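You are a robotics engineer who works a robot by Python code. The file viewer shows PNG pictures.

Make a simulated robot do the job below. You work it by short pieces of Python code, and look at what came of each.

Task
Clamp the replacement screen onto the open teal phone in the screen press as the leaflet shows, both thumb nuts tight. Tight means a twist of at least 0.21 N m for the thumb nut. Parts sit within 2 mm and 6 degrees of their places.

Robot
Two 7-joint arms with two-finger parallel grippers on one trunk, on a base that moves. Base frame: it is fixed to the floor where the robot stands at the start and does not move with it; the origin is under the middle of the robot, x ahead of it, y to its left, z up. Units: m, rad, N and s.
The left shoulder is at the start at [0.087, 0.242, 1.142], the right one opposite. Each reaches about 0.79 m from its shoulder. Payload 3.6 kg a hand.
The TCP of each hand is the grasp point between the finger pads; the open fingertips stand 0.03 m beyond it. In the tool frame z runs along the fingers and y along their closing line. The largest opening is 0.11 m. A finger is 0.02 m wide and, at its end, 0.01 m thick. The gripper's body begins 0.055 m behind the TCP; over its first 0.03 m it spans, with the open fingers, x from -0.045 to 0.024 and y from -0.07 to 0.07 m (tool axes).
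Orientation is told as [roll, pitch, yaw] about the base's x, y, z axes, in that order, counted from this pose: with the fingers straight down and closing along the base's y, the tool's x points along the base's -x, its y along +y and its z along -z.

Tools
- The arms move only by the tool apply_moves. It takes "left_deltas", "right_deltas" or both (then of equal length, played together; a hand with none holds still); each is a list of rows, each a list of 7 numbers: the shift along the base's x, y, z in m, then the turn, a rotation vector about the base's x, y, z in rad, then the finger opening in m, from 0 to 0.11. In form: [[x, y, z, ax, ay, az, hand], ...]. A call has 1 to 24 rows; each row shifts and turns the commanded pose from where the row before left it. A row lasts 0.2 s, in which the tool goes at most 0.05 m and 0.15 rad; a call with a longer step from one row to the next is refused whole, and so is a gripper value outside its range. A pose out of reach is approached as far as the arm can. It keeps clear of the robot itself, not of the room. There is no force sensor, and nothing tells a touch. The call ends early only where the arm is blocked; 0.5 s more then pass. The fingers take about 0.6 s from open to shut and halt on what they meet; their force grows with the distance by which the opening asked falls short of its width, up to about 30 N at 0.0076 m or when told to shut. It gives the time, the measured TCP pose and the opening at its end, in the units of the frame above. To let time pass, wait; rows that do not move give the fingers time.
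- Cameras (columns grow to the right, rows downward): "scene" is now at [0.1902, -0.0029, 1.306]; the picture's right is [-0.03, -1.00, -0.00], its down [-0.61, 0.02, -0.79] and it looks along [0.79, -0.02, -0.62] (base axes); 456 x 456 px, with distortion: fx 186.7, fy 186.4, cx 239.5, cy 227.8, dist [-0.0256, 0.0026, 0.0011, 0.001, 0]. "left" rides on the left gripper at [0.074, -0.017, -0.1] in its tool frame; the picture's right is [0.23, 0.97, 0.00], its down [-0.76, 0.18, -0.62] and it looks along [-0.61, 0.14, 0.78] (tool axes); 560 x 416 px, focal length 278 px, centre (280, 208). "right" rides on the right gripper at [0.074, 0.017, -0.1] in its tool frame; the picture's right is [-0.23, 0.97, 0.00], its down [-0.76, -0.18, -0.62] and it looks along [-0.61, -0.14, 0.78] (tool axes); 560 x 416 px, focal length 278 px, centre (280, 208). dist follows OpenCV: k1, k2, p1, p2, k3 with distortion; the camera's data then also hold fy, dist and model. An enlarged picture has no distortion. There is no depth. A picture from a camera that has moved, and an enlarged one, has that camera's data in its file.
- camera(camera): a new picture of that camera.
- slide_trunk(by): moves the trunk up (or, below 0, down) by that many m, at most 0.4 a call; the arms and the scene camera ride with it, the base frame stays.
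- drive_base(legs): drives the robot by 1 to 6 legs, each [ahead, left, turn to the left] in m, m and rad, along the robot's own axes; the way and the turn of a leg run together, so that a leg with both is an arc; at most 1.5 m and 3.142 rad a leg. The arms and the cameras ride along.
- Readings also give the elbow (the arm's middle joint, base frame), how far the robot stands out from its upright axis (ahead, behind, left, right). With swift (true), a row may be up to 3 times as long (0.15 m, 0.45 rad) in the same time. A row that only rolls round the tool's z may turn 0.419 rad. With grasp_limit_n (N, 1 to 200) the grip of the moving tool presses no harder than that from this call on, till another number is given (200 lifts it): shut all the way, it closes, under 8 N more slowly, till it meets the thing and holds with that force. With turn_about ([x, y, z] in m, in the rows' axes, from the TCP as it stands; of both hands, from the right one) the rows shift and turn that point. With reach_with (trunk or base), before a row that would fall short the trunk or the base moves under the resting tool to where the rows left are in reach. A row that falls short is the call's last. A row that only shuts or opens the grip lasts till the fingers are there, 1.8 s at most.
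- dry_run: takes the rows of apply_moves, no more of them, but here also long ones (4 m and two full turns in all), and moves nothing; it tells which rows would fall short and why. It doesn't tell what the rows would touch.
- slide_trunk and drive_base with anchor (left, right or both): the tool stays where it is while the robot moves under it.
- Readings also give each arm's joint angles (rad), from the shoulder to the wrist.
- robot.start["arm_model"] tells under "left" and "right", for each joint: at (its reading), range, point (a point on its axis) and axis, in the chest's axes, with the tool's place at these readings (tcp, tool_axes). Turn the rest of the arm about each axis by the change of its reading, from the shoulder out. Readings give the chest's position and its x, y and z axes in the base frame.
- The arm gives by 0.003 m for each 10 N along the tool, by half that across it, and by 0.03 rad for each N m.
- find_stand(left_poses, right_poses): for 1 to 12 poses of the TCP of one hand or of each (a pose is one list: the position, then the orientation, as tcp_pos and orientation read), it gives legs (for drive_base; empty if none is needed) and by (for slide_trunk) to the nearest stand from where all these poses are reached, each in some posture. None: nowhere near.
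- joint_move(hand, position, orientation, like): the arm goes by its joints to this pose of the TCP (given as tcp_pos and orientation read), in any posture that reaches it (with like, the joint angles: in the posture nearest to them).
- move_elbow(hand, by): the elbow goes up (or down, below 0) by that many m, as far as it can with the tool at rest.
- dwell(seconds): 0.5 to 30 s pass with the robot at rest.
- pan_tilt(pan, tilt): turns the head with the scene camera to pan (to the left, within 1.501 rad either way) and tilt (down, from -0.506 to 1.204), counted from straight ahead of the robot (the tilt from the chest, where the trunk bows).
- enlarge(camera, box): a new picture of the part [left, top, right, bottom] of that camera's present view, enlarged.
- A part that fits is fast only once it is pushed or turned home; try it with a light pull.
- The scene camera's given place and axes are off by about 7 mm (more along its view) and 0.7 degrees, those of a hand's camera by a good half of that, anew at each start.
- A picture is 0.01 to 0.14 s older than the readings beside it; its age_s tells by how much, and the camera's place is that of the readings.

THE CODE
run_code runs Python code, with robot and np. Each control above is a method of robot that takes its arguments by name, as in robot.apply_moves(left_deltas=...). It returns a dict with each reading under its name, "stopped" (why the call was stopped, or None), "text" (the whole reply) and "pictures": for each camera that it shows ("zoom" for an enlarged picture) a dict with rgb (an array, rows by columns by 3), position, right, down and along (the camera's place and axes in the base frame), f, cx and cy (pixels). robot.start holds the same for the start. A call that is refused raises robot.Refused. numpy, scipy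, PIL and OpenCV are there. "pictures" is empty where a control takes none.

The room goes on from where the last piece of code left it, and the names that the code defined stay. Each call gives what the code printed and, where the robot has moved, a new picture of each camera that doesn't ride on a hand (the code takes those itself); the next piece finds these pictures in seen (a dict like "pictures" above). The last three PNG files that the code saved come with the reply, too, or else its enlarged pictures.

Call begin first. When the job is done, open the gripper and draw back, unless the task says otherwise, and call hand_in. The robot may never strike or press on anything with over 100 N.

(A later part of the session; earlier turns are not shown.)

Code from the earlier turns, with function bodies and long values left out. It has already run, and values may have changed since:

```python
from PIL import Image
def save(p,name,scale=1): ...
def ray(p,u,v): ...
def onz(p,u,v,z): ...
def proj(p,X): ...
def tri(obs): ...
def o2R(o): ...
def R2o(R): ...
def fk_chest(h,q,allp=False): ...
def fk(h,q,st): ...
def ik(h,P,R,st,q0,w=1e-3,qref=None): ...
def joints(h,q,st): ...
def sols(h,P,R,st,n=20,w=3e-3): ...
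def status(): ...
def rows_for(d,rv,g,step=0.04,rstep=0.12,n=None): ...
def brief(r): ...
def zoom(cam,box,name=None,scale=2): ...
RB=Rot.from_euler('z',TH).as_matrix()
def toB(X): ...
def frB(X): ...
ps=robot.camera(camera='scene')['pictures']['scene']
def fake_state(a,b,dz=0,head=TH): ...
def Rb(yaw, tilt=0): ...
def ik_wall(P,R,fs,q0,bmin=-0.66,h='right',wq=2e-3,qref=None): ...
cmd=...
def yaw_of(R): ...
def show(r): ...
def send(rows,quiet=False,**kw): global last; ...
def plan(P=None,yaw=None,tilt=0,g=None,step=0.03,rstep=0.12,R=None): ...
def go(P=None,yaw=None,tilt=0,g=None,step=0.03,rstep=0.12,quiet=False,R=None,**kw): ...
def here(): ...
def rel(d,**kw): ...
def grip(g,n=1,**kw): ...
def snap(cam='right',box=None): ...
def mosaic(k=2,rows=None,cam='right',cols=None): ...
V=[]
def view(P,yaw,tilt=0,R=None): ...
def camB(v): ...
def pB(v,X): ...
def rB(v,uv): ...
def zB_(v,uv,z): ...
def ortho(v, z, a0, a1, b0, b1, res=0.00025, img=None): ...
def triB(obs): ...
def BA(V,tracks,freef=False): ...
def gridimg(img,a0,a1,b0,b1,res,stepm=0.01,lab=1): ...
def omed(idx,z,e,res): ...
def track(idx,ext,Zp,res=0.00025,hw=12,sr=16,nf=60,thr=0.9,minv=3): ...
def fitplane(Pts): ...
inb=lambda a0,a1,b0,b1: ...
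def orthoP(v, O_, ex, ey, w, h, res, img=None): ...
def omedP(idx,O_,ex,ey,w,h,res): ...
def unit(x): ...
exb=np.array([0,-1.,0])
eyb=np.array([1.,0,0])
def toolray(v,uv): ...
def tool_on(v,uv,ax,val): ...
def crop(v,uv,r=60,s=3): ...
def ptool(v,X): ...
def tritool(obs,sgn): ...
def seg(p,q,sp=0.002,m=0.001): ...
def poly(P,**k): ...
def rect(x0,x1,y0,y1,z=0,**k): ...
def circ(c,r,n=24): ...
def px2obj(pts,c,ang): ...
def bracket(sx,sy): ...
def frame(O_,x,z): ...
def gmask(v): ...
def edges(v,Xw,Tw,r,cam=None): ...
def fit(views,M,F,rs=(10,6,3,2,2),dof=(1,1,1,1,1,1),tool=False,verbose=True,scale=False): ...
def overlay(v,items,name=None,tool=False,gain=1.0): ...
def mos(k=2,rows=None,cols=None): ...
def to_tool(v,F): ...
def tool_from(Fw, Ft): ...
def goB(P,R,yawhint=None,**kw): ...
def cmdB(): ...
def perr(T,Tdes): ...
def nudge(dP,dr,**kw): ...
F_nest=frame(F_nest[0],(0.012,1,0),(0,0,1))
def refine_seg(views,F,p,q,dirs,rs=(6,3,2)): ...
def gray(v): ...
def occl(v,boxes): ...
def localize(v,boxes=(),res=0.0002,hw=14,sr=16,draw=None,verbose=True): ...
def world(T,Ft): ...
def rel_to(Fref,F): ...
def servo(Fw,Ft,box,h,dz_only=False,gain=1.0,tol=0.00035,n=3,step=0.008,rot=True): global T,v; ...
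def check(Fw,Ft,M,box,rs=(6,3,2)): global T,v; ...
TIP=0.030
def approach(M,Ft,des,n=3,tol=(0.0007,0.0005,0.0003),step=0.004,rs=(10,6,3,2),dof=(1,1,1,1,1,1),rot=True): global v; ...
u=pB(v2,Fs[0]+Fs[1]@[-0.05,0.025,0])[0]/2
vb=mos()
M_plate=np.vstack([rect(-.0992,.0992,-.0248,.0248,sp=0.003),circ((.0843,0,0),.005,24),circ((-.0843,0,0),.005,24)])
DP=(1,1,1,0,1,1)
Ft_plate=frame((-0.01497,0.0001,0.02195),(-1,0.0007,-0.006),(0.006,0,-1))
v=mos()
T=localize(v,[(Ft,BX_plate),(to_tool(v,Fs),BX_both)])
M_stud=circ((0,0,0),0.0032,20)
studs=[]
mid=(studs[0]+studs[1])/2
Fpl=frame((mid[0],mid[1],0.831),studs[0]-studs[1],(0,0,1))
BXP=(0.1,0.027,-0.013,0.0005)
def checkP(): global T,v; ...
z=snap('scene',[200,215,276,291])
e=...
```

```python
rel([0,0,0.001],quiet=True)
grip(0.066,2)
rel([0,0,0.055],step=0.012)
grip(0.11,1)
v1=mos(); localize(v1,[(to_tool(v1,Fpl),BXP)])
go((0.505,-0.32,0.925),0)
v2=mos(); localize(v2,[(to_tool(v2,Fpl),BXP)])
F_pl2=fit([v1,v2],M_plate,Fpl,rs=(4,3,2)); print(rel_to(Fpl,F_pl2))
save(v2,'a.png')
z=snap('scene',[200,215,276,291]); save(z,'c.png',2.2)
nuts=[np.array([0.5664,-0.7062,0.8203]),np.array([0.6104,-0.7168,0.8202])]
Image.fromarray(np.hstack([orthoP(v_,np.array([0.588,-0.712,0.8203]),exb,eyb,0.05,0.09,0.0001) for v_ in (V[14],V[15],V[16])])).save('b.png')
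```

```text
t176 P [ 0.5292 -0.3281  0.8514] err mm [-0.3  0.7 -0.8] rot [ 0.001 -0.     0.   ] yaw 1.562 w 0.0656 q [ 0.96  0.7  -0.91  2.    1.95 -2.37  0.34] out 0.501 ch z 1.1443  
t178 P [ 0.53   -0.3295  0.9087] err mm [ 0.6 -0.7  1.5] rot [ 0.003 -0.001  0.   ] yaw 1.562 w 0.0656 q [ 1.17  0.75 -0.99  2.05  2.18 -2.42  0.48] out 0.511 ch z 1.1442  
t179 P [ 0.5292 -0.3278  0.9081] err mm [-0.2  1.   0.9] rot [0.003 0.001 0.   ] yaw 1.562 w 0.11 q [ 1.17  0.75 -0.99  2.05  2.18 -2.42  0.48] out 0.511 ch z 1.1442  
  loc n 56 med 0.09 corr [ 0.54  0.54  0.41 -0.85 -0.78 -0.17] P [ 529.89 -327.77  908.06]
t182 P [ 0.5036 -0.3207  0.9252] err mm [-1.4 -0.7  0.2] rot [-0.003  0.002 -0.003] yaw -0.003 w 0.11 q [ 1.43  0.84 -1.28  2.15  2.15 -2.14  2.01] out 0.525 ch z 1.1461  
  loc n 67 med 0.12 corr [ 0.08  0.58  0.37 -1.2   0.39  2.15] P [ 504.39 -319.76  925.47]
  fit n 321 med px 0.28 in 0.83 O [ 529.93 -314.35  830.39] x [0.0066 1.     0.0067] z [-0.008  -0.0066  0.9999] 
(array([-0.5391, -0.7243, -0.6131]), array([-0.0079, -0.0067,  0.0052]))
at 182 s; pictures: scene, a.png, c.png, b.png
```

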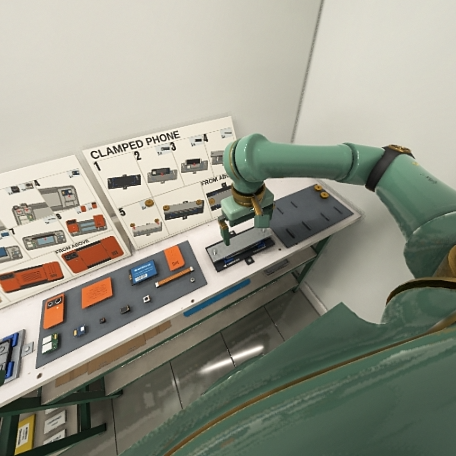

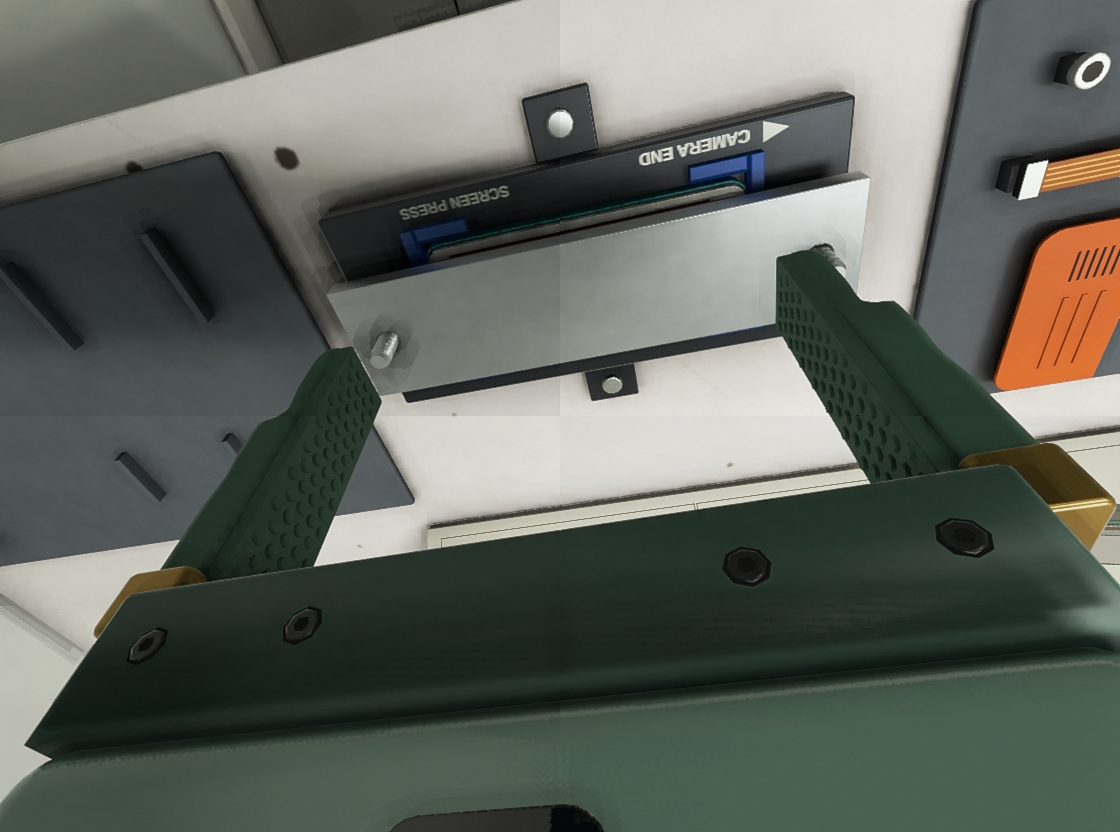

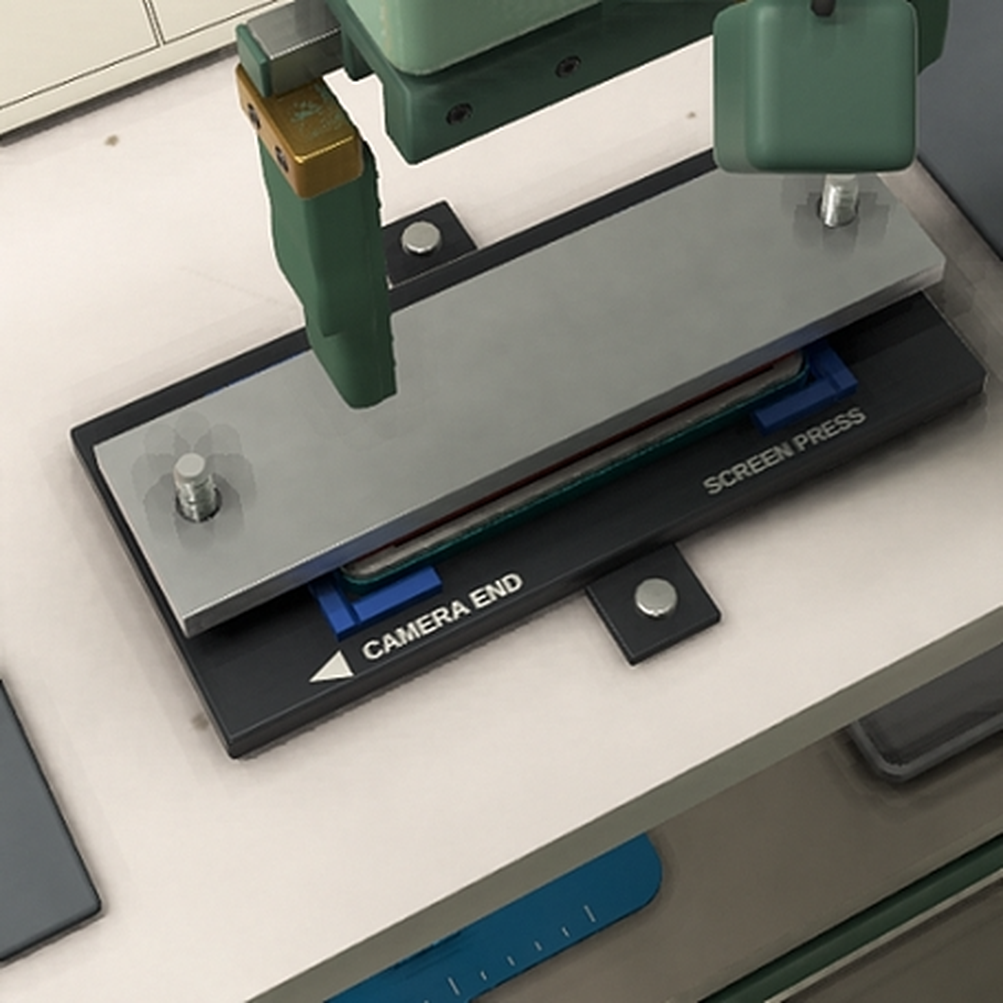

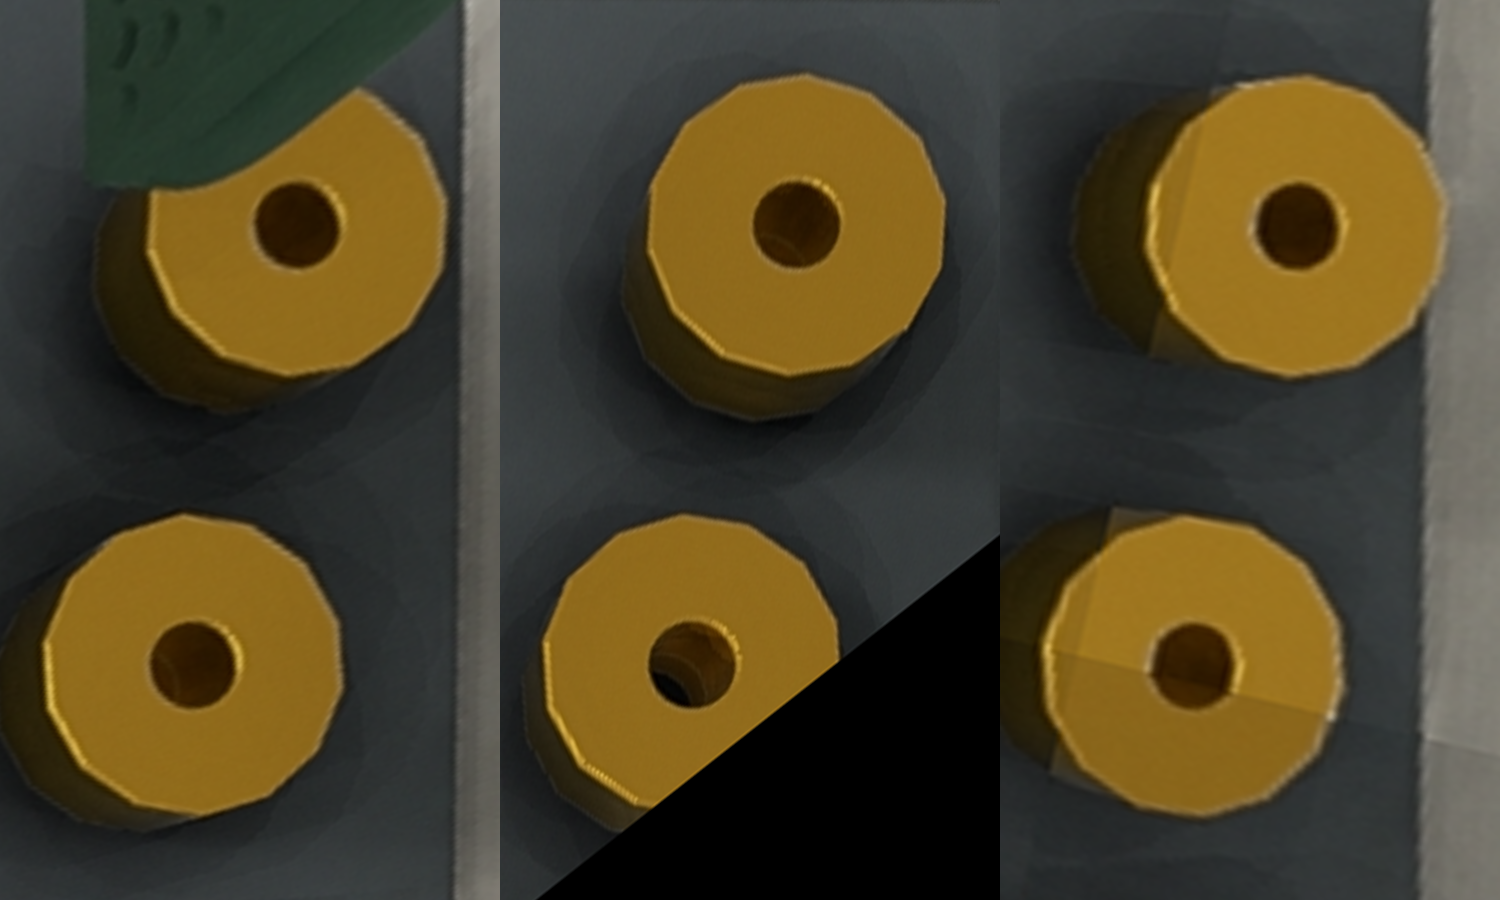

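```python
M_nut=np.vstack([circ((0,0,0),0.0148,42),circ((0,0,0),0.0043,16)])
FN=[fit([V[12],V[14],V[15],V[16]],M_nut,(n_,np.eye(3)),rs=(3,2,2),dof=(1,1,1,0,0,0)) for n_ in nuts]
go((0.54,-0.48,0.925),-0.3)
r=robot.move_elbow(hand='right',by=-0.07); last=r; show(r)
YN=-np.pi/2-0.2; TN=-0.25
go((0.565,-0.60,0.91),-1.2,TN*0.6)
Rg=Rb(YN,TN); RgB=RB.T@Rg
def nut_tcp(c,R,depth): return c+np.array([0,0,-depth])-R[:,2]*TIP
Pg=nut_tcp(FN[0][0],RgB,0.007); print(Pg)
goB(Pg+[0,0.04,0.045],RgB,g=0.05); print(toB(last['right_elbow']))
v=mos(); Ft=fit([v],M_nut,to_tool(v,FN[0]),tool=True,dof=(1,1,1,0,0,0))
overlay(v,[(M_nut,Ft,(255,0,0))],'a.png',tool=True)
robot.pan_tilt(pan=-0.85,tilt=0.6)
z=snap('scene',[170,150,310,290]); save(z,'c.png',2.2)
```

```text
fit n 222 med px 0.27 in 1.00 O [ 566.44 -706.02  820.7 ] x [1. 0. 0.] z [0. 0. 1.] 
  fit n 171 med px 0.29 in 0.99 O [ 610.4  -716.51  820.49] x [1. 0. 0.] z [0. 0. 1.] 
t183 P [ 0.539  -0.4817  0.9248] err mm [-1.  -1.7 -0.2] rot [-0.001  0.006  0.004] yaw -0.296 w 0.11 q [ 1.32  1.19 -1.12  1.95  2.12 -2.05  1.7 ] out 0.593 ch z 1.1461  
t184 P [ 0.5381 -0.4802  0.9244] err mm [-1.9 -0.2 -0.6] rot [-0.001  0.003  0.004] yaw -0.296 w 0.11 q [ 0.9   1.02 -0.56  1.95  2.24 -2.5   1.94] out 0.577 ch z 1.1456  
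t186 P [ 0.565  -0.5995  0.9098] err mm [-0.   0.5 -0.2] rot [-0.     0.001 -0.001] yaw -1.201 w 0.11 q [ 0.81  1.11 -0.46  1.72  1.91 -2.29  2.34] out 0.588 ch z 1.1465  
[ 0.5679 -0.6987  0.8428]
t188 P [ 0.5686 -0.658   0.889 ] err mm [0.7 0.7 1.2] rot [-0.001  0.007  0.   ] yaw -1.769 w 0.0501 q [ 0.88  1.09 -0.55  1.5   1.8  -2.32  2.76] out 0.581 ch z 1.1462  
[ 0.2906 -0.6366  1.0367]
  fit n 61 med px 0.20 in 1.00 O [-28.78   8.48  78.06] x [ 0.1907  0.9801 -0.056 ] z [-0.2493 -0.0068 -0.9684]
at 189 s; pictures: scene, a.png, c.png
```

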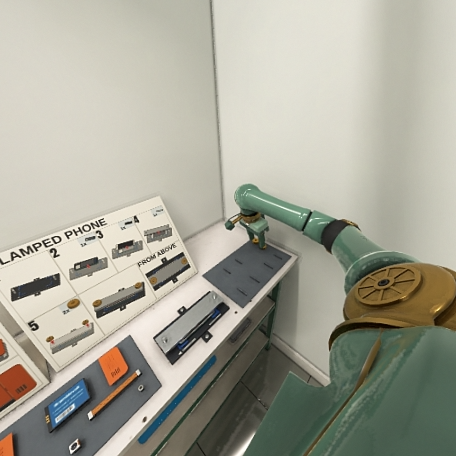

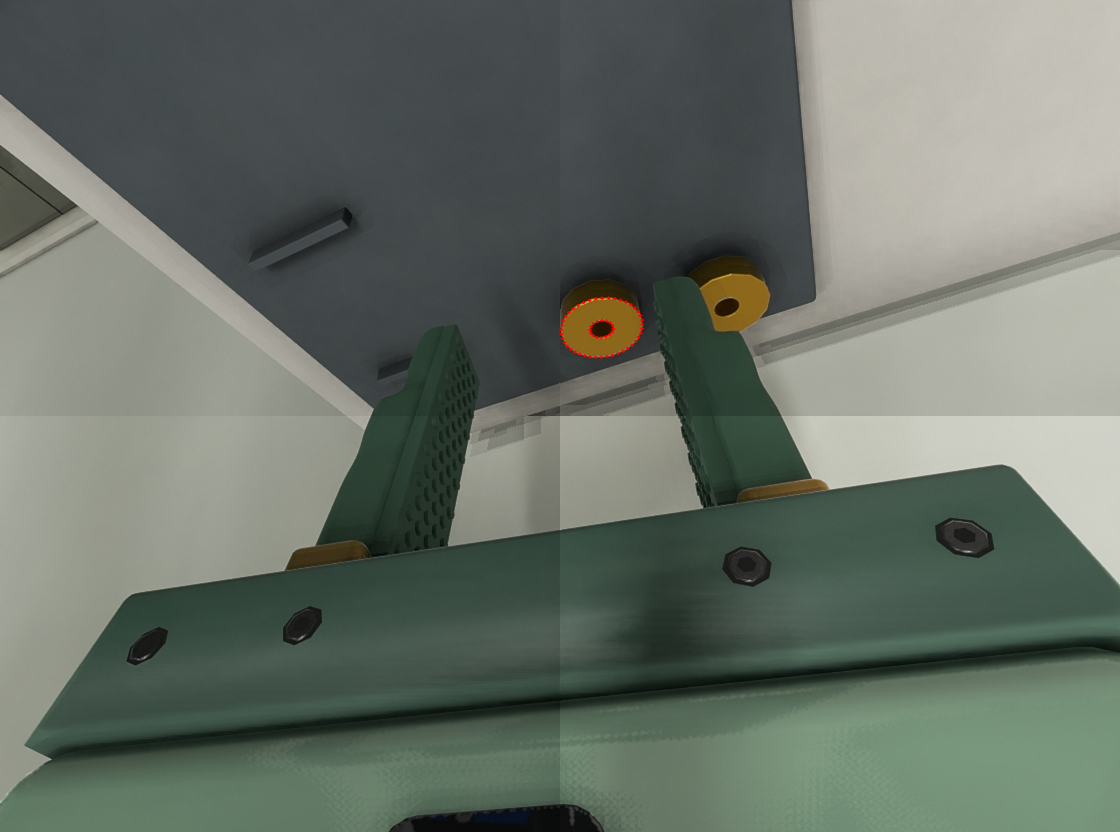

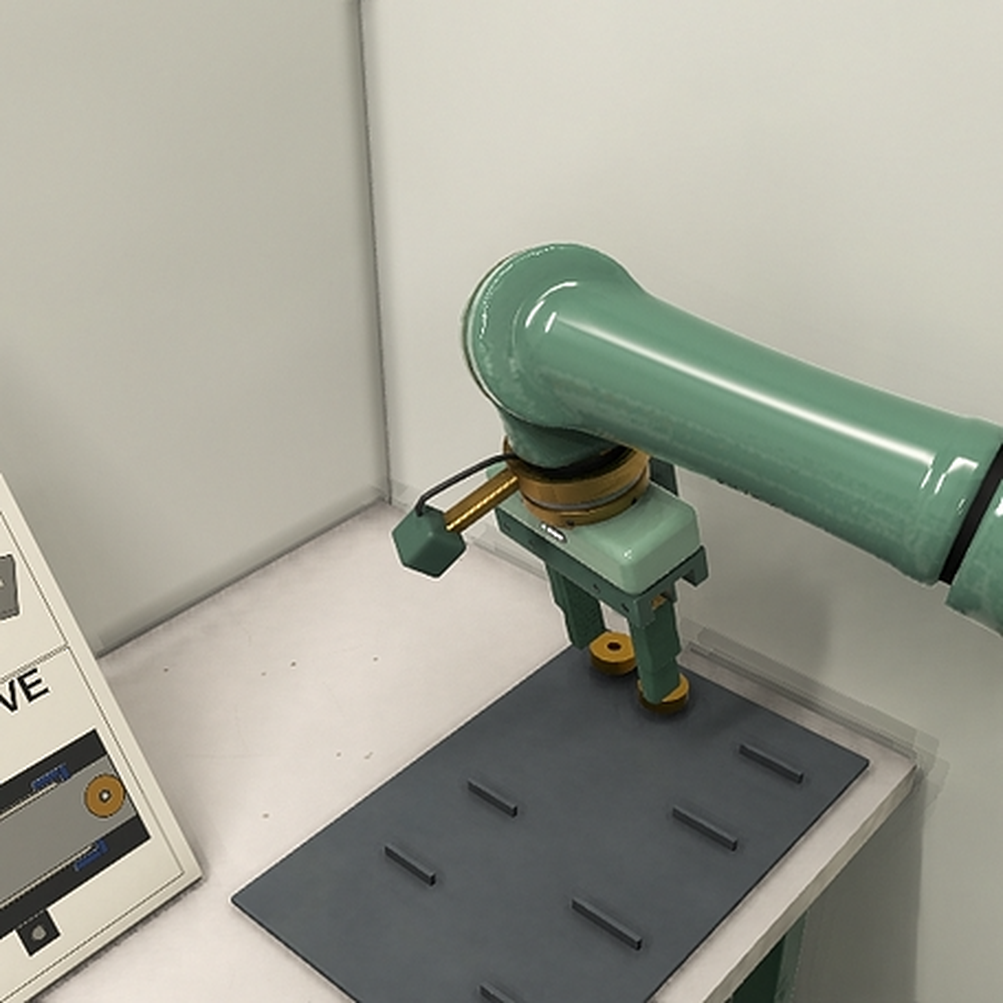

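```python
print(zB_(vb,[(0,272),(343,190)],0.0)); print(zB_(vb,[(0,292),(350,210)],0.1))
def nut_world(v,F0,z=None,rs=(8,5,3,2)):
    return fit([v],M_nut,F0,rs=rs,dof=(1,1,1,0,0,0))
def nut_approach(Ft,des,n=3,tol=(0.0008,0.0005,0.0008),step=0.004):
    global v
    for i in range(n):
        P,R=cmdB(); d=Ft[0]-np.array(des)
        if i>0 and (np.abs(d)<tol).all(): break
        nudge(R@d,[0,0,0],step=step)
        v=mos(); Ft=fit([v],M_nut,(np.array(des,float),Ft[1]),tool=True,rs=(10,6,3,2),dof=(1,1,1,0,0,0))
    return Ft
up_t=RgB.T@np.array([0,0,1.])
des=np.array([0,0,TIP])+up_t*0.007
grip(0.0355,1)
goB(Pg+[0,0,0.02],RgB,step=0.008)
v=mos(); Ft=fit([v],M_nut,to_tool(v,FN[0]),tool=True,dof=(1,1,1,0,0,0)); print(des-up_t*0.02)
Ft=nut_approach(Ft,des-up_t*0.012,n=2)
overlay(v,[(M_nut,Ft,(255,0,0))],'a.png',tool=True)
z=snap('scene',[215,190,295,270]); save(z,'c.png',2.2)
```

```text
[[-0.6538 -0.7424  0.    ]
 [ 0.0763 -0.7555  0.    ]]
[[-0.5708 -0.755   0.1   ]
 [ 0.1169 -0.7667  0.1   ]]
t190 P [ 0.568  -0.6567  0.8899] err mm [0.1 2.1 2.1] rot [ 0.005  0.001 -0.002] yaw -1.772 w 0.035 q [ 0.88  1.09 -0.54  1.5   1.79 -2.31  2.75] out 0.581 ch z 1.1462  
t191 P [ 0.5676 -0.6989  0.8629] err mm [-0.3 -0.2  0.1] rot [ 0.007  0.001 -0.002] yaw -1.772 w 0.035 q [ 0.83  1.07 -0.49  1.36  1.65 -2.15  2.52] out 0.604 ch z 1.1462  
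  fit n 59 med px 0.19 in 0.98 O [ 3.8   0.94 43.68] x [ 0.194   0.9797 -0.05  ] z [-0.2406 -0.0019 -0.9706] 
[0.0032 0.     0.0426]
t192 P [ 0.568  -0.6985  0.8531] err mm [-0.8  0.1 -0.5] rot [ 0.005  0.001 -0.002] yaw -1.772 w 0.035 q [ 0.81  1.06 -0.49  1.34  1.61 -2.12  2.5 ] out 0.603 ch z 1.1462  
  fit n 61 med px 0.23 in 0.98 O [ 0.9   0.16 33.19] x [ 0.194   0.9797 -0.05  ] z [-0.2406 -0.0019 -0.9706] 
t193 P [ 0.5681 -0.6981  0.8549] err mm [-1.   0.5 -0.4] rot [ 0.005  0.001 -0.002] yaw -1.772 w 0.035 q [ 0.82  1.06 -0.49  1.35  1.62 -2.13  2.5 ] out 0.603 ch z 1.1462  
  fit n 61 med px 0.21 in 0.98 O [ 1.17 -0.3  34.86] x [ 0.194   0.9797 -0.05  ] z [-0.2406 -0.0019 -0.9706]
at 193 s; pictures: scene, a.png, c.png
```

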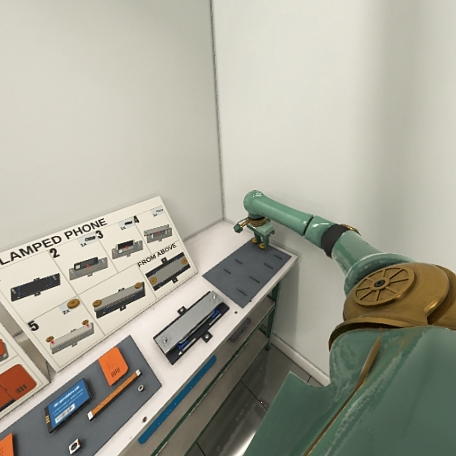

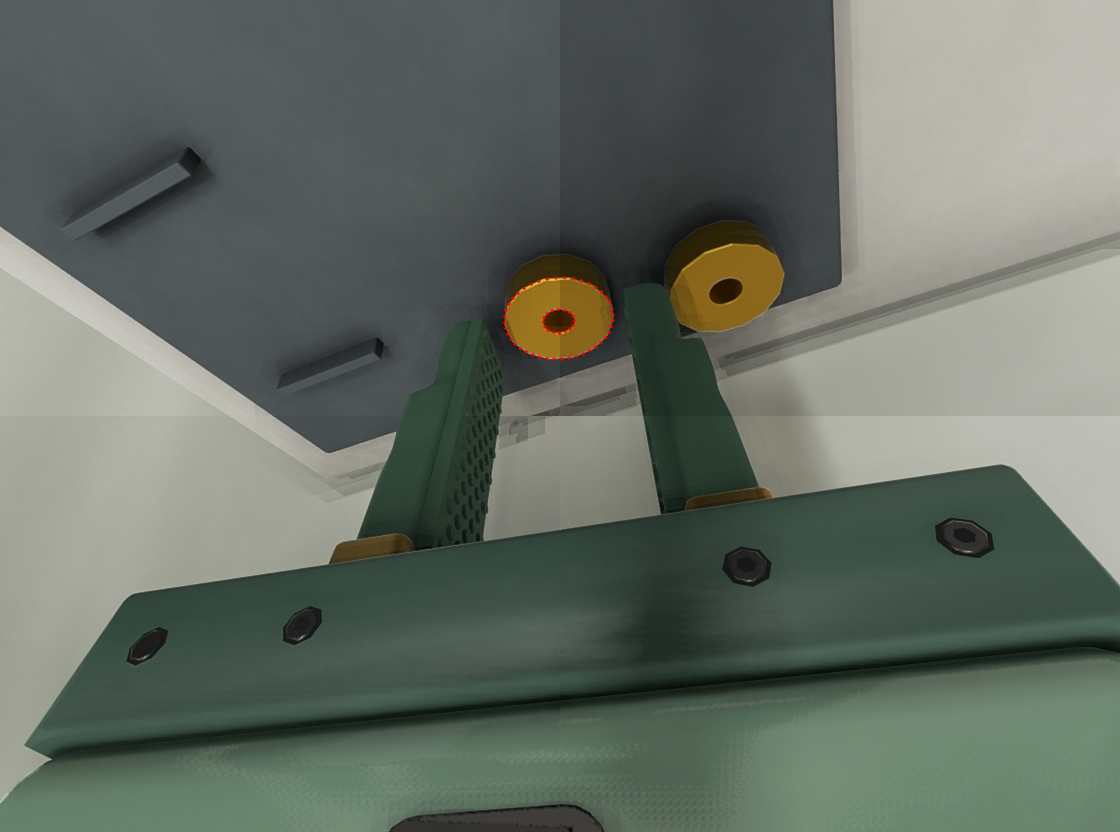

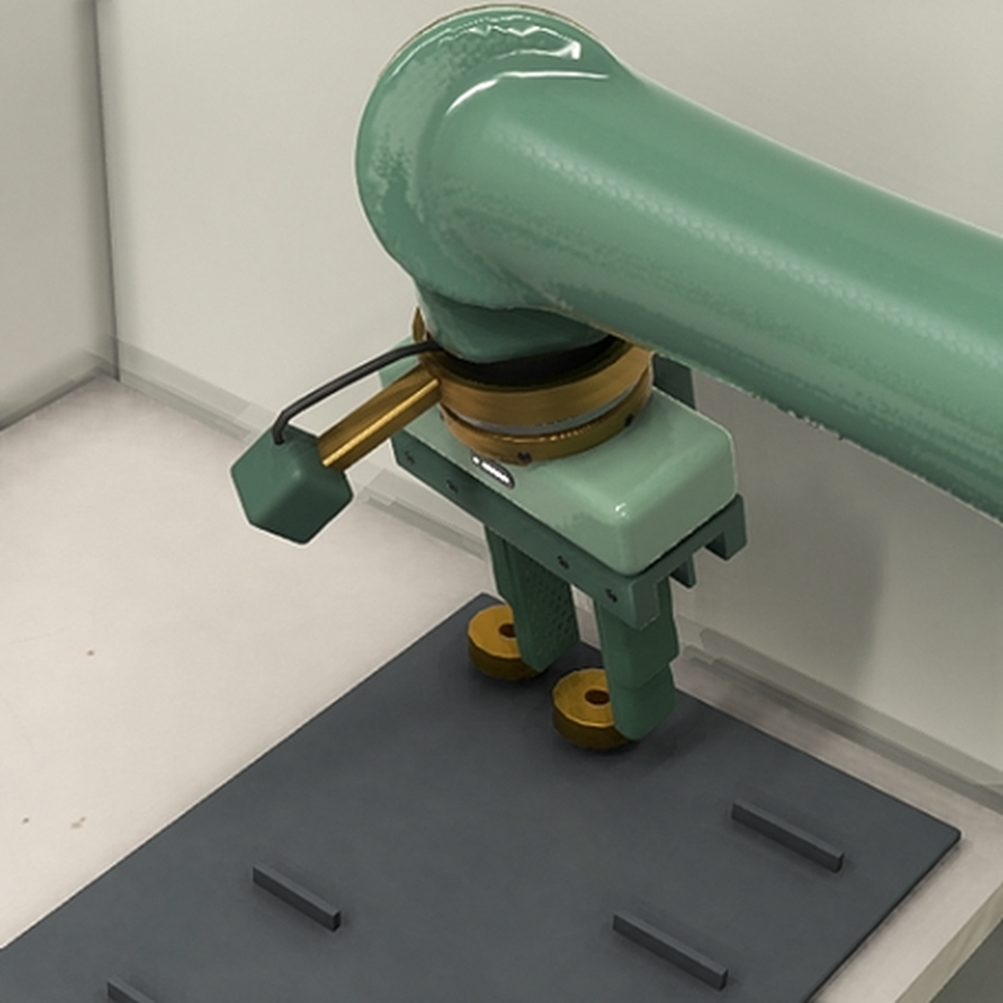

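```python
Ft=nut_approach(Ft,des,n=2,step=0.003)
grip(0.0,1,grasp_limit_n=20); grip(0.0,5)
v=mos(); Ft=fit([v],M_nut,Ft,tool=True,dof=(1,1,1,0,0,0))
rel([0,0,0.003],step=0.0015)
v=mos(); Ft=fit([v],M_nut,Ft,tool=True,dof=(1,1,1,0,0,0))
rel([0,0,0.017],step=0.004)
v=mos(); Ft=fit([v],M_nut,Ft,tool=True,dof=(1,1,1,1,1,0))
overlay(v,[(M_nut,Ft,(255,0,0))],'a.png',tool=True)
z=snap('scene',[230,200,290,260]); save(z,'c.png',2.2)
```

```text
t194 P [ 0.5686 -0.6982  0.8432] err mm [-0.2  0.4 -0.1] rot [ 0.005  0.001 -0.002] yaw -1.772 w 0.035 q [ 0.8   1.05 -0.49  1.32  1.58 -2.09  2.47] out 0.604 ch z 1.1462  
  fit n 55 med px 0.23 in 1.00 O [-1.35 -0.6  22.73] x [ 0.194   0.9797 -0.05  ] z [-0.2406 -0.0019 -0.9706] 
t194 P [ 0.568  -0.6991  0.8441] err mm [-0.3 -1.1  0.5] rot [ 0.005  0.001 -0.002] yaw -1.772 w 0.035 q [ 0.8   1.05 -0.49  1.33  1.59 -2.09  2.48] out 0.603 ch z 1.1462  
  fit n 57 med px 0.21 in 0.98 O [-1.28  0.39 23.31] x [ 0.194   0.9797 -0.05  ] z [-0.2406 -0.0019 -0.9706] 
t195 P [ 0.5666 -0.6983  0.8434] err mm [-1.6 -0.3 -0.2] rot [ 0.005  0.001 -0.002] yaw -1.772 w 0.0287 q [ 0.8   1.05 -0.49  1.33  1.59 -2.09  2.48] out 0.603 ch z 1.1462  
t196 P [ 0.5666 -0.6983  0.8434] err mm [-1.6 -0.3 -0.2] rot [ 0.005  0.002 -0.002] yaw -1.772 w 0.0289 q [ 0.8   1.05 -0.49  1.33  1.59 -2.09  2.48] out 0.603 ch z 1.1462  
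  fit n 44 med px 0.28 in 1.00 O [-1.66 -0.06 24.08] x [ 0.194   0.9797 -0.05  ] z [-0.2406 -0.0019 -0.9706] 
t197 P [ 0.5678 -0.6977  0.8458] err mm [-0.4  0.3 -0.8] rot [ 0.005  0.001 -0.002] yaw -1.772 w 0.0289 q [ 0.8   1.05 -0.49  1.34  1.6  -2.1   2.48] out 0.603 ch z 1.1462  
  fit n 44 med px 0.24 in 1.00 O [-1.66 -0.06 24.08] x [ 0.194   0.9797 -0.05  ] z [-0.2406 -0.0019 -0.9706] 
t198 P [ 0.5677 -0.6987  0.8624] err mm [-0.6 -0.7 -1.2] rot [ 0.007  0.001 -0.002] yaw -1.772 w 0.0289 q [ 0.83  1.07 -0.49  1.36  1.65 -2.15  2.52] out 0.603 ch z 1.1462  
  fit n 46 med px 0.25 in 1.00 O [-1.57 -0.08 24.3 ] x [ 0.1913  0.9797 -0.0605] z [-0.2611 -0.0086 -0.9653]
at 198 s; pictures: scene, a.png, c.png
```

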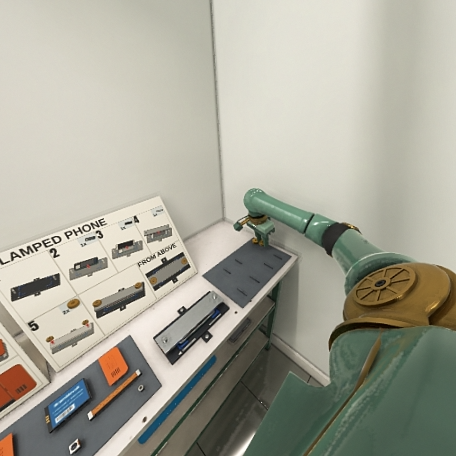

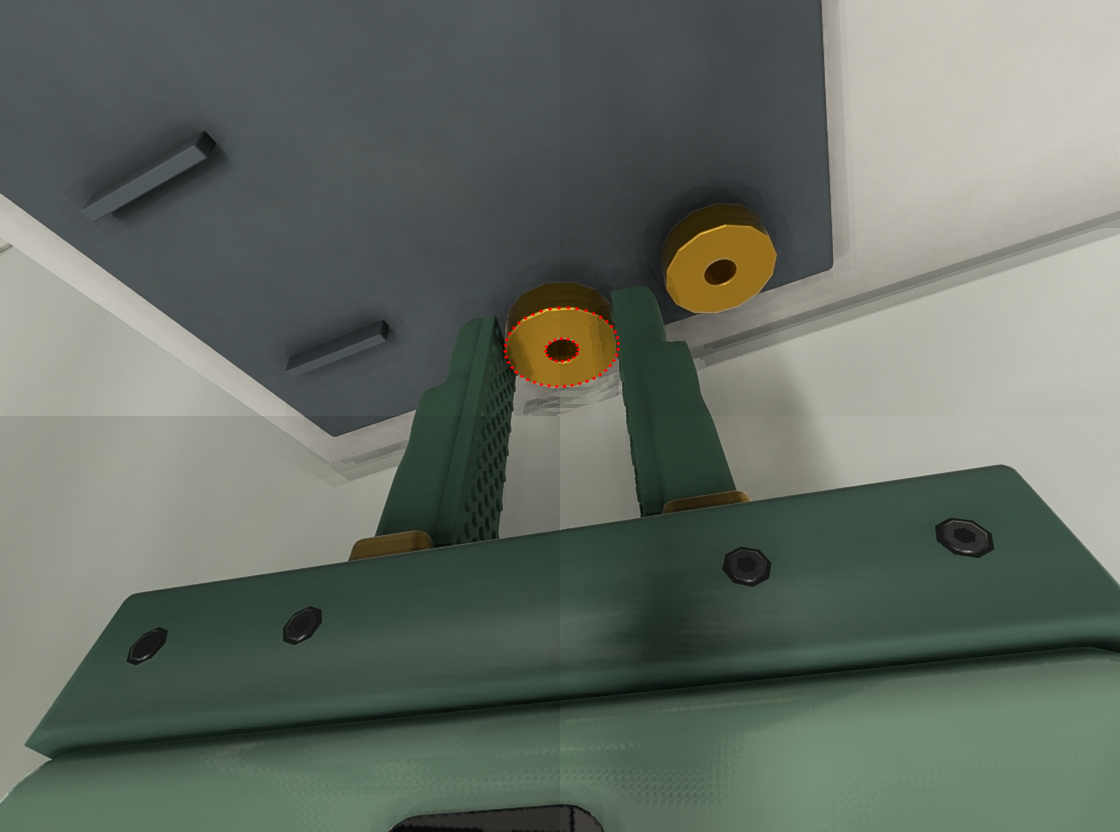

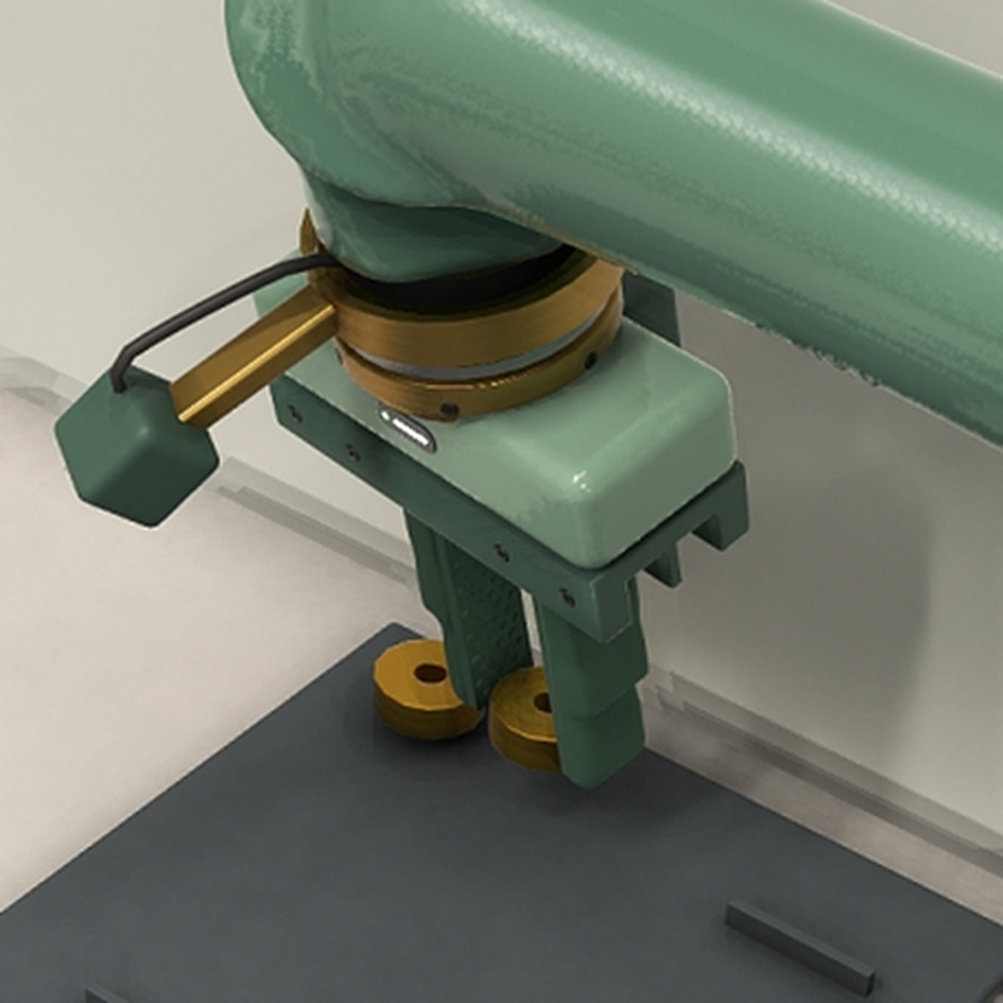

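```python
Ft_n=Ft; Pg1=Pg.copy()
go((0.565,-0.62,0.90),YN+0.3,TN,step=0.02)
go((0.55,-0.47,0.95),-0.75,0.0,step=0.025)
go((0.52,-0.43,0.95),-0.75,0.7,step=0.025)
ps=snap('scene'); u=proj(ps,cmd['P']+cmd['R'][:,2]*0.03)[0]
z=snap('scene',[u[0]-25,u[1]-25,u[0]+25,u[1]+25]); save(z,'c.png',2.2)
```

```text
t200 P [ 0.5641 -0.6199  0.901 ] err mm [-0.9  0.1  1. ] rot [-0.002  0.006 -0.002] yaw -1.471 w 0.0289 q [ 0.85  1.12 -0.54  1.7   1.83 -2.31  2.6 ] out 0.589 ch z 1.1435  
t202 P [ 0.5482 -0.4679  0.9502] err mm [-1.8  2.1  0.2] rot [ 0.001  0.003 -0.007] yaw -0.757 w 0.0289 q [ 1.09  1.04 -0.73  1.93  2.3  -2.46  2.43] out 0.578 ch z 1.1454  
t203 P [ 0.5207 -0.4318  0.9512] err mm [ 0.7 -1.8  1.2] rot [-0.029 -0.033  0.   ] yaw -0.749 w 0.0289 q [ 1.39  1.05 -1.19  1.6   2.86 -2.28  2.18] out 0.57 ch z 1.1454  [('right hand out of reach, approached as far as the arm can', 'row 6 (row 6: joint 5 at its end (1 is at the shoulder); short by 0.003 m and 0.052 rad)')]
Traceback (most recent call last):
  File "code64", line 5, in <module>
    go((0.52,-0.43,0.95),-0.75,0.7,step=0.025)
    ~~^^^^^^^^^^^^^^^^^^^^^^^^^^^^^^^^^^^^^^^^
  File "code17", line 45, in go
    return send(rows,quiet,**kw)
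  File "code17", line 23, in send
    if bad: show(r); raise RuntimeError('move cut short')
                     ^^^^^^^^^^^^^^^^^^^^^^^^^^^^^^^^^^^^
RuntimeError: move cut short
at 203 s; pictures: scene
```

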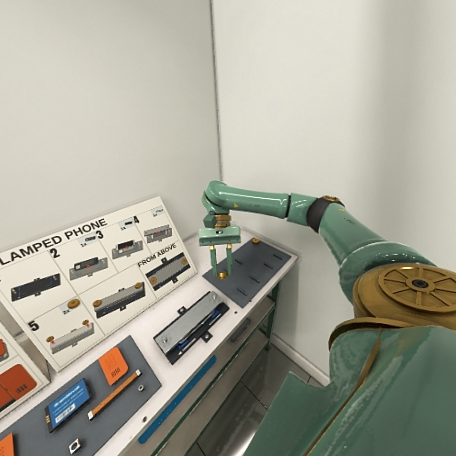

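```python
ps=snap('scene'); u=proj(ps,cmd['P']+cmd['R'][:,2]*0.03)[0]
z=snap('scene',[u[0]-22,u[1]-22,u[0]+22,u[1]+22]); save(z,'c.png',2)
go((0.55,-0.47,0.93),-0.75,0.0,step=0.02)
```

```text
t205 P [ 0.552  -0.4707  0.9304] err mm [ 2.  -0.7  0.4] rot [-0.032 -0.032 -0.   ] yaw -0.750 w 0.0289 q [ 1.31  1.14 -1.1   1.94  2.09 -2.1   2.21] out 0.587 ch z 1.1452
at 205 s; pictures: scene, c.png
```

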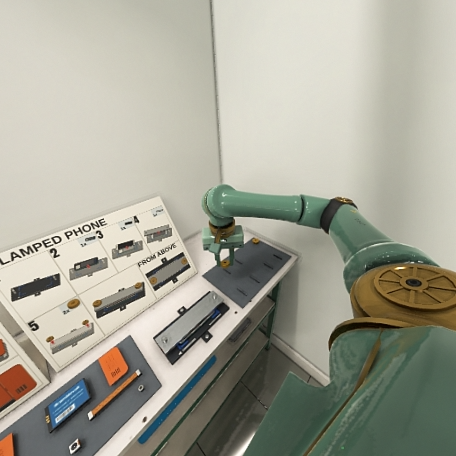

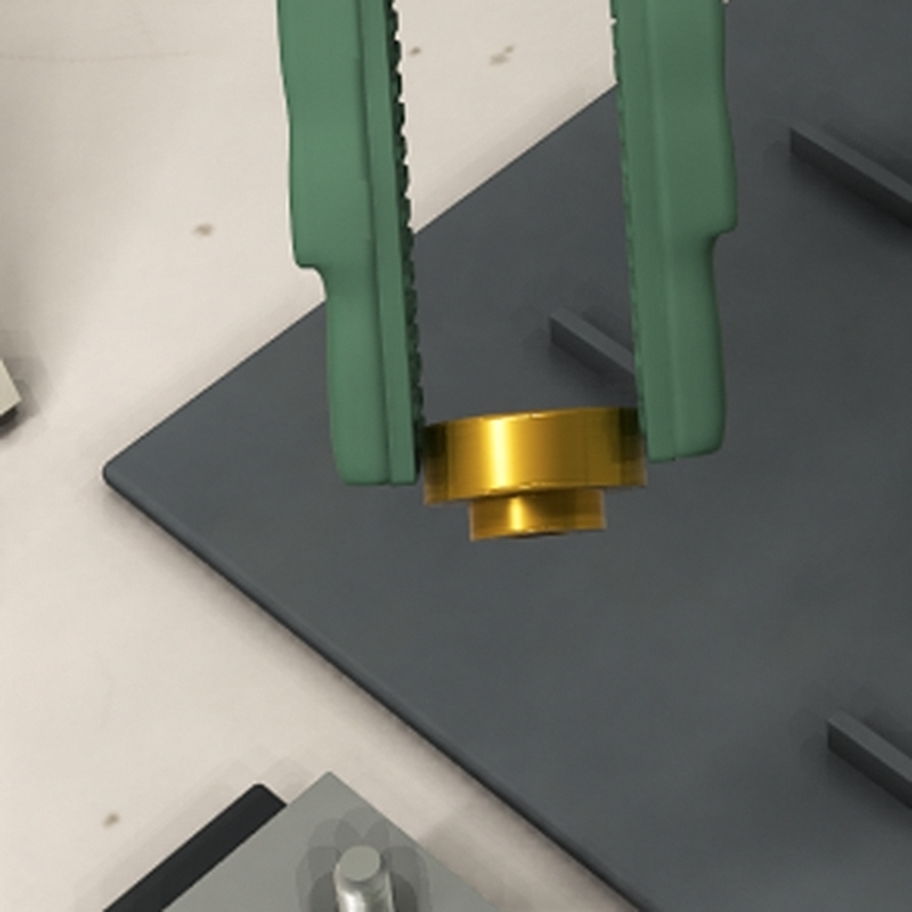

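```python
def resync():
    cmd['P']=np.array(last['right_tcp_pos']); cmd['R']=o2R(last['right_orientation'])
resync()
BX_nut=(0.016,0.016,-0.018,0.0005)
def set_nut(spot,yaw=-0.5):
    global v,T
    R=RB.T@Rb(yaw,TN); F=fit([mos()],M_nut,Ft_n,tool=True,dof=(1,1,1,0,0,0))
    P=np.array([spot[0],spot[1],0.8206])-R@F[0]
    goB(P+[0,0,0.03],R,step=0.02)
    rel([0,0,-0.026],step=0.006)
    for i in range(6):
        v=mos(); F=fit([v],M_nut,F,tool=True,dof=(1,1,1,0,0,0),verbose=False); Tm=(toB((v['mP']+v['cP'])/2),RB.T@v['mR']); c=world(Tm,F)[0]; print('  nut top',np.round(c*1e3,1),'in hand',np.round(F[0]*1e3,2),'meas-cmd',np.round((v['mP']-v['cP'])[2]*1e3,1))
        if c[2]<0.8203: break
        rel([0,0,-min(0.003,c[2]-0.8200)],step=0.001,quiet=True)
    grip(0.045,2)
    rel([0,0,0.025],step=0.006)
    v=mos(); return fit([v],M_nut,(np.array([c[0],c[1],0.8206]),np.eye(3)),dof=(1,1,1,0,0,0))
Fn=set_nut((0.575,-0.470))
overlay(v,[(M_nut,Fn,(255,0,0))],'a.png');
```

```text
fit n 43 med px 0.26 in 0.98 O [-0.51  0.25 22.2 ] x [ 0.1913  0.9797 -0.0605] z [-0.2611 -0.0086 -0.9653] 
t206 P [ 0.5675 -0.4686  0.8718] err mm [-2.1 -1.2 -0.2] rot [-0.001 -0.003  0.002] yaw -0.498 w 0.0289 q [ 1.11  1.11 -1.06  2.    1.63 -1.86  1.9 ] out 0.584 ch z 1.1453  
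t208 P [ 0.5689 -0.4695  0.8458] err mm [-0.8 -2.1 -0.2] rot [-0.    -0.     0.001] yaw -0.499 w 0.0289 q [ 1.05  1.09 -1.08  1.97  1.55 -1.79  1.87] out 0.581 ch z 1.1452  
  nut top [ 574.8 -471.2  824.3] in hand [-0.71  0.18 22.51] meas-cmd -0.2
  nut top [ 574.5 -471.1  821.6] in hand [-0.69  0.18 22.49] meas-cmd 0.5
  nut top [ 574.9 -471.5  820.3] in hand [-1.08  0.12 23.08] meas-cmd 2.0
t210 P [ 0.5689 -0.4685  0.8411] err mm [-0.7 -1.2 -0.3] rot [-0.001 -0.002  0.001] yaw -0.499 w 0.0445 q [ 1.04  1.09 -1.08  1.96  1.53 -1.78  1.87] out 0.58 ch z 1.1452  
t211 P [ 0.5694 -0.468   0.8654] err mm [-0.2 -0.7 -1. ] rot [-0.001 -0.002  0.001] yaw -0.499 w 0.0445 q [ 1.09  1.1  -1.07  1.99  1.61 -1.85  1.9 ] out 0.582 ch z 1.1453  
  fit n 61 med px 0.25 in 1.00 O [ 575.4  -472.04  820.56] x [1. 0. 0.] z [0. 0. 1.]
at 211 s; pictures: scene, a.png
```

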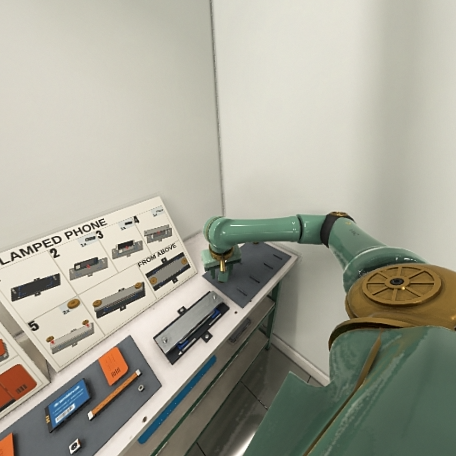

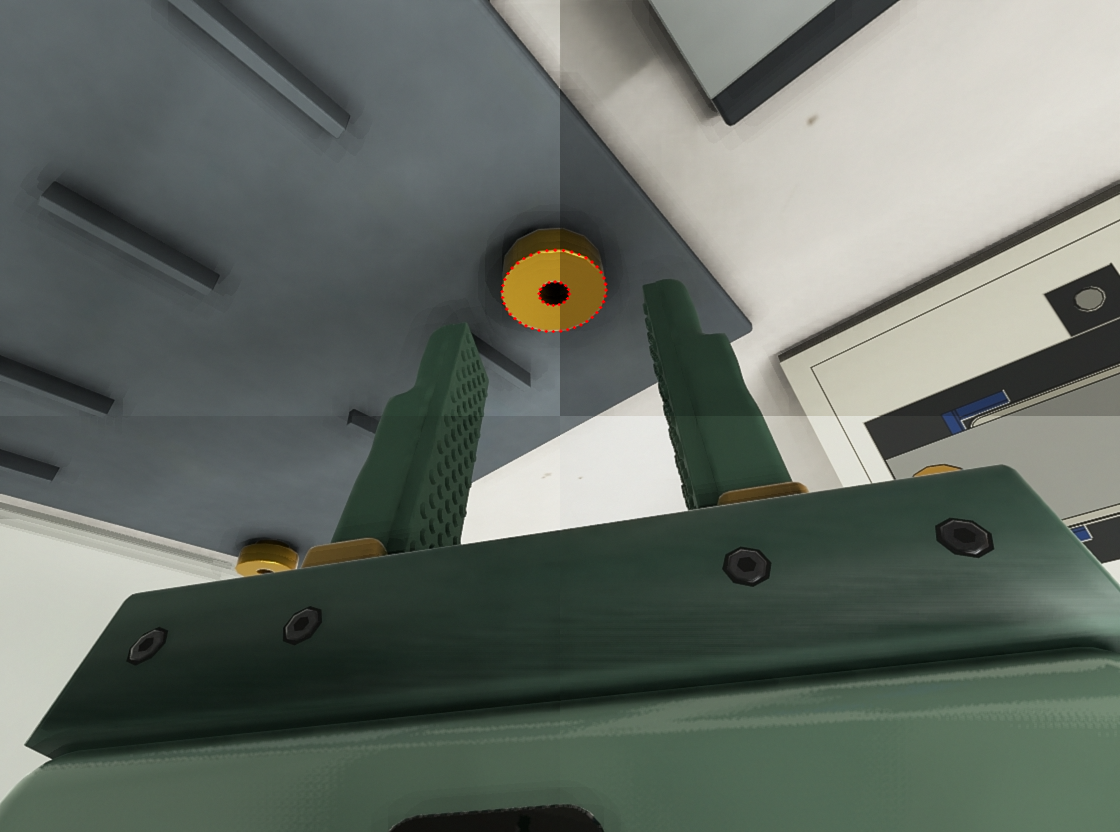

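```python
def nut_fixed_z(v,c,z=0.8206,rs=(8,5,3,2)):
    return fit([v],M_nut,(np.array([c[0],c[1],z]),np.eye(3)),dof=(1,1,0,0,0,0),rs=rs,verbose=False)
NZ=0.018
def regrasp(c,yaw=0.0):
    global v,T
    goB(np.array([c[0],c[1],0.8206+NZ+0.035]),RB.T@Rb(yaw),g=0.042,step=0.015)
    for h in (0.014,0.0,0.0,0.0):
        v=mos()
        try: T=localize(v,[],verbose=False); n=len(v['obs'])
        except Exception: v.pop('fP',None); T=(toB((v['mP']+v['cP'])/2),RB.T@v['mR']); n=0
        c=nut_fixed_z(v,c)[0]; ct=T[1].T@(c-T[0]); print('  nut in tool',np.round(ct*1e3,2),'world',np.round(c*1e3,2),n)
        d=ct-[0,0,NZ+h]
        if h==0 and np.abs(d[:2]).max()<0.0005 and abs(d[2])<0.001: break
        nudge(T[1]@d,[0,0,0],step=0.005,quiet=True)
    grip(0.034,1); grip(0.0,1,grasp_limit_n=30); grip(0.0,4)
    v=mos()
    try: T=localize(v,[],verbose=False)
    except Exception: v.pop('fP',None); T=(toB((v['mP']+v['cP'])/2),RB.T@v['mR'])
    c=nut_fixed_z(v,c)[0]; ct=T[1].T@(c-T[0]); print('  held: nut in tool',np.round(ct*1e3,2))
    F=(ct,T[1].T); F2=fit([v],M_nut,F,tool=True,dof=(1,1,1,0,0,0),rs=(3,2))
    rel([0,0,0.02],step=0.005)
    v=mos(); F2=fit([v],M_nut,F,tool=True,dof=(1,1,0,0,0,0),rs=(5,3,2))
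    return F2
Ft_nut=regrasp(Fn[0])
overlay(v,[(M_nut,Ft_nut,(255,0,0))],'a.png',tool=True);
```

```text
t212 P [ 0.5753 -0.4731  0.8708] err mm [-0.1 -1.1 -2.8] rot [-0.    -0.001 -0.004] yaw -0.004 w 0.0416 q [ 1.17  1.04 -1.05  1.78  1.95 -1.98  1.31] out 0.573 ch z 1.1453  
  nut in tool [-0.02  0.59 51.48] world [ 575.28 -472.6   820.6 ] 9
  nut in tool [-0.23 -0.05 32.68] world [ 575.3 -472.8  820.6] 5
  nut in tool [-0.77  0.32 17.39] world [ 575.2  -472.56  820.6 ] 2
  nut in tool [ 0.83  0.25 18.72] world [ 575.14 -472.83  820.6 ] 2
t216 P [ 0.5742 -0.4723  0.8388] err mm [-1.4 -1.4 -0.5] rot [-0.002  0.    -0.002] yaw -0.002 w 0.0357 q [ 1.1   1.02 -1.05  1.74  1.85 -1.9   1.24] out 0.569 ch z 1.1453  
t217 P [ 0.5746 -0.4731  0.8383] err mm [-1.  -2.2 -1. ] rot [-0.002  0.    -0.002] yaw -0.002 w 0.0289 q [ 1.1   1.02 -1.05  1.74  1.85 -1.9   1.25] out 0.569 ch z 1.1452  
t218 P [ 0.5746 -0.473   0.8383] err mm [-1.  -2.1 -1. ] rot [-0.002  0.    -0.002] yaw -0.002 w 0.0289 q [ 1.1   1.02 -1.05  1.74  1.85 -1.9   1.25] out 0.569 ch z 1.1453  
  held: nut in tool [-0.8  -0.04 17.83]
  fit n 42 med px 0.13 in 0.98 O [-1.18 -0.12 18.44] x [-1.      0.0023  0.0001] z [-0.0001 -0.0022 -1.    ] 
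t219 P [ 0.5747 -0.4742  0.8592] err mm [-0.9 -3.3 -0.1] rot [-0.002  0.    -0.002] yaw -0.002 w 0.0289 q [ 1.14  1.03 -1.05  1.76  1.91 -1.95  1.28] out 0.572 ch z 1.1453  
  fit n 41 med px 0.28 in 0.98 O [-0.82 -0.05 17.83] x [-1.      0.0023  0.0001] z [-0.0001 -0.0022 -1.    ]
at 219 s; pictures: scene, a.png
```

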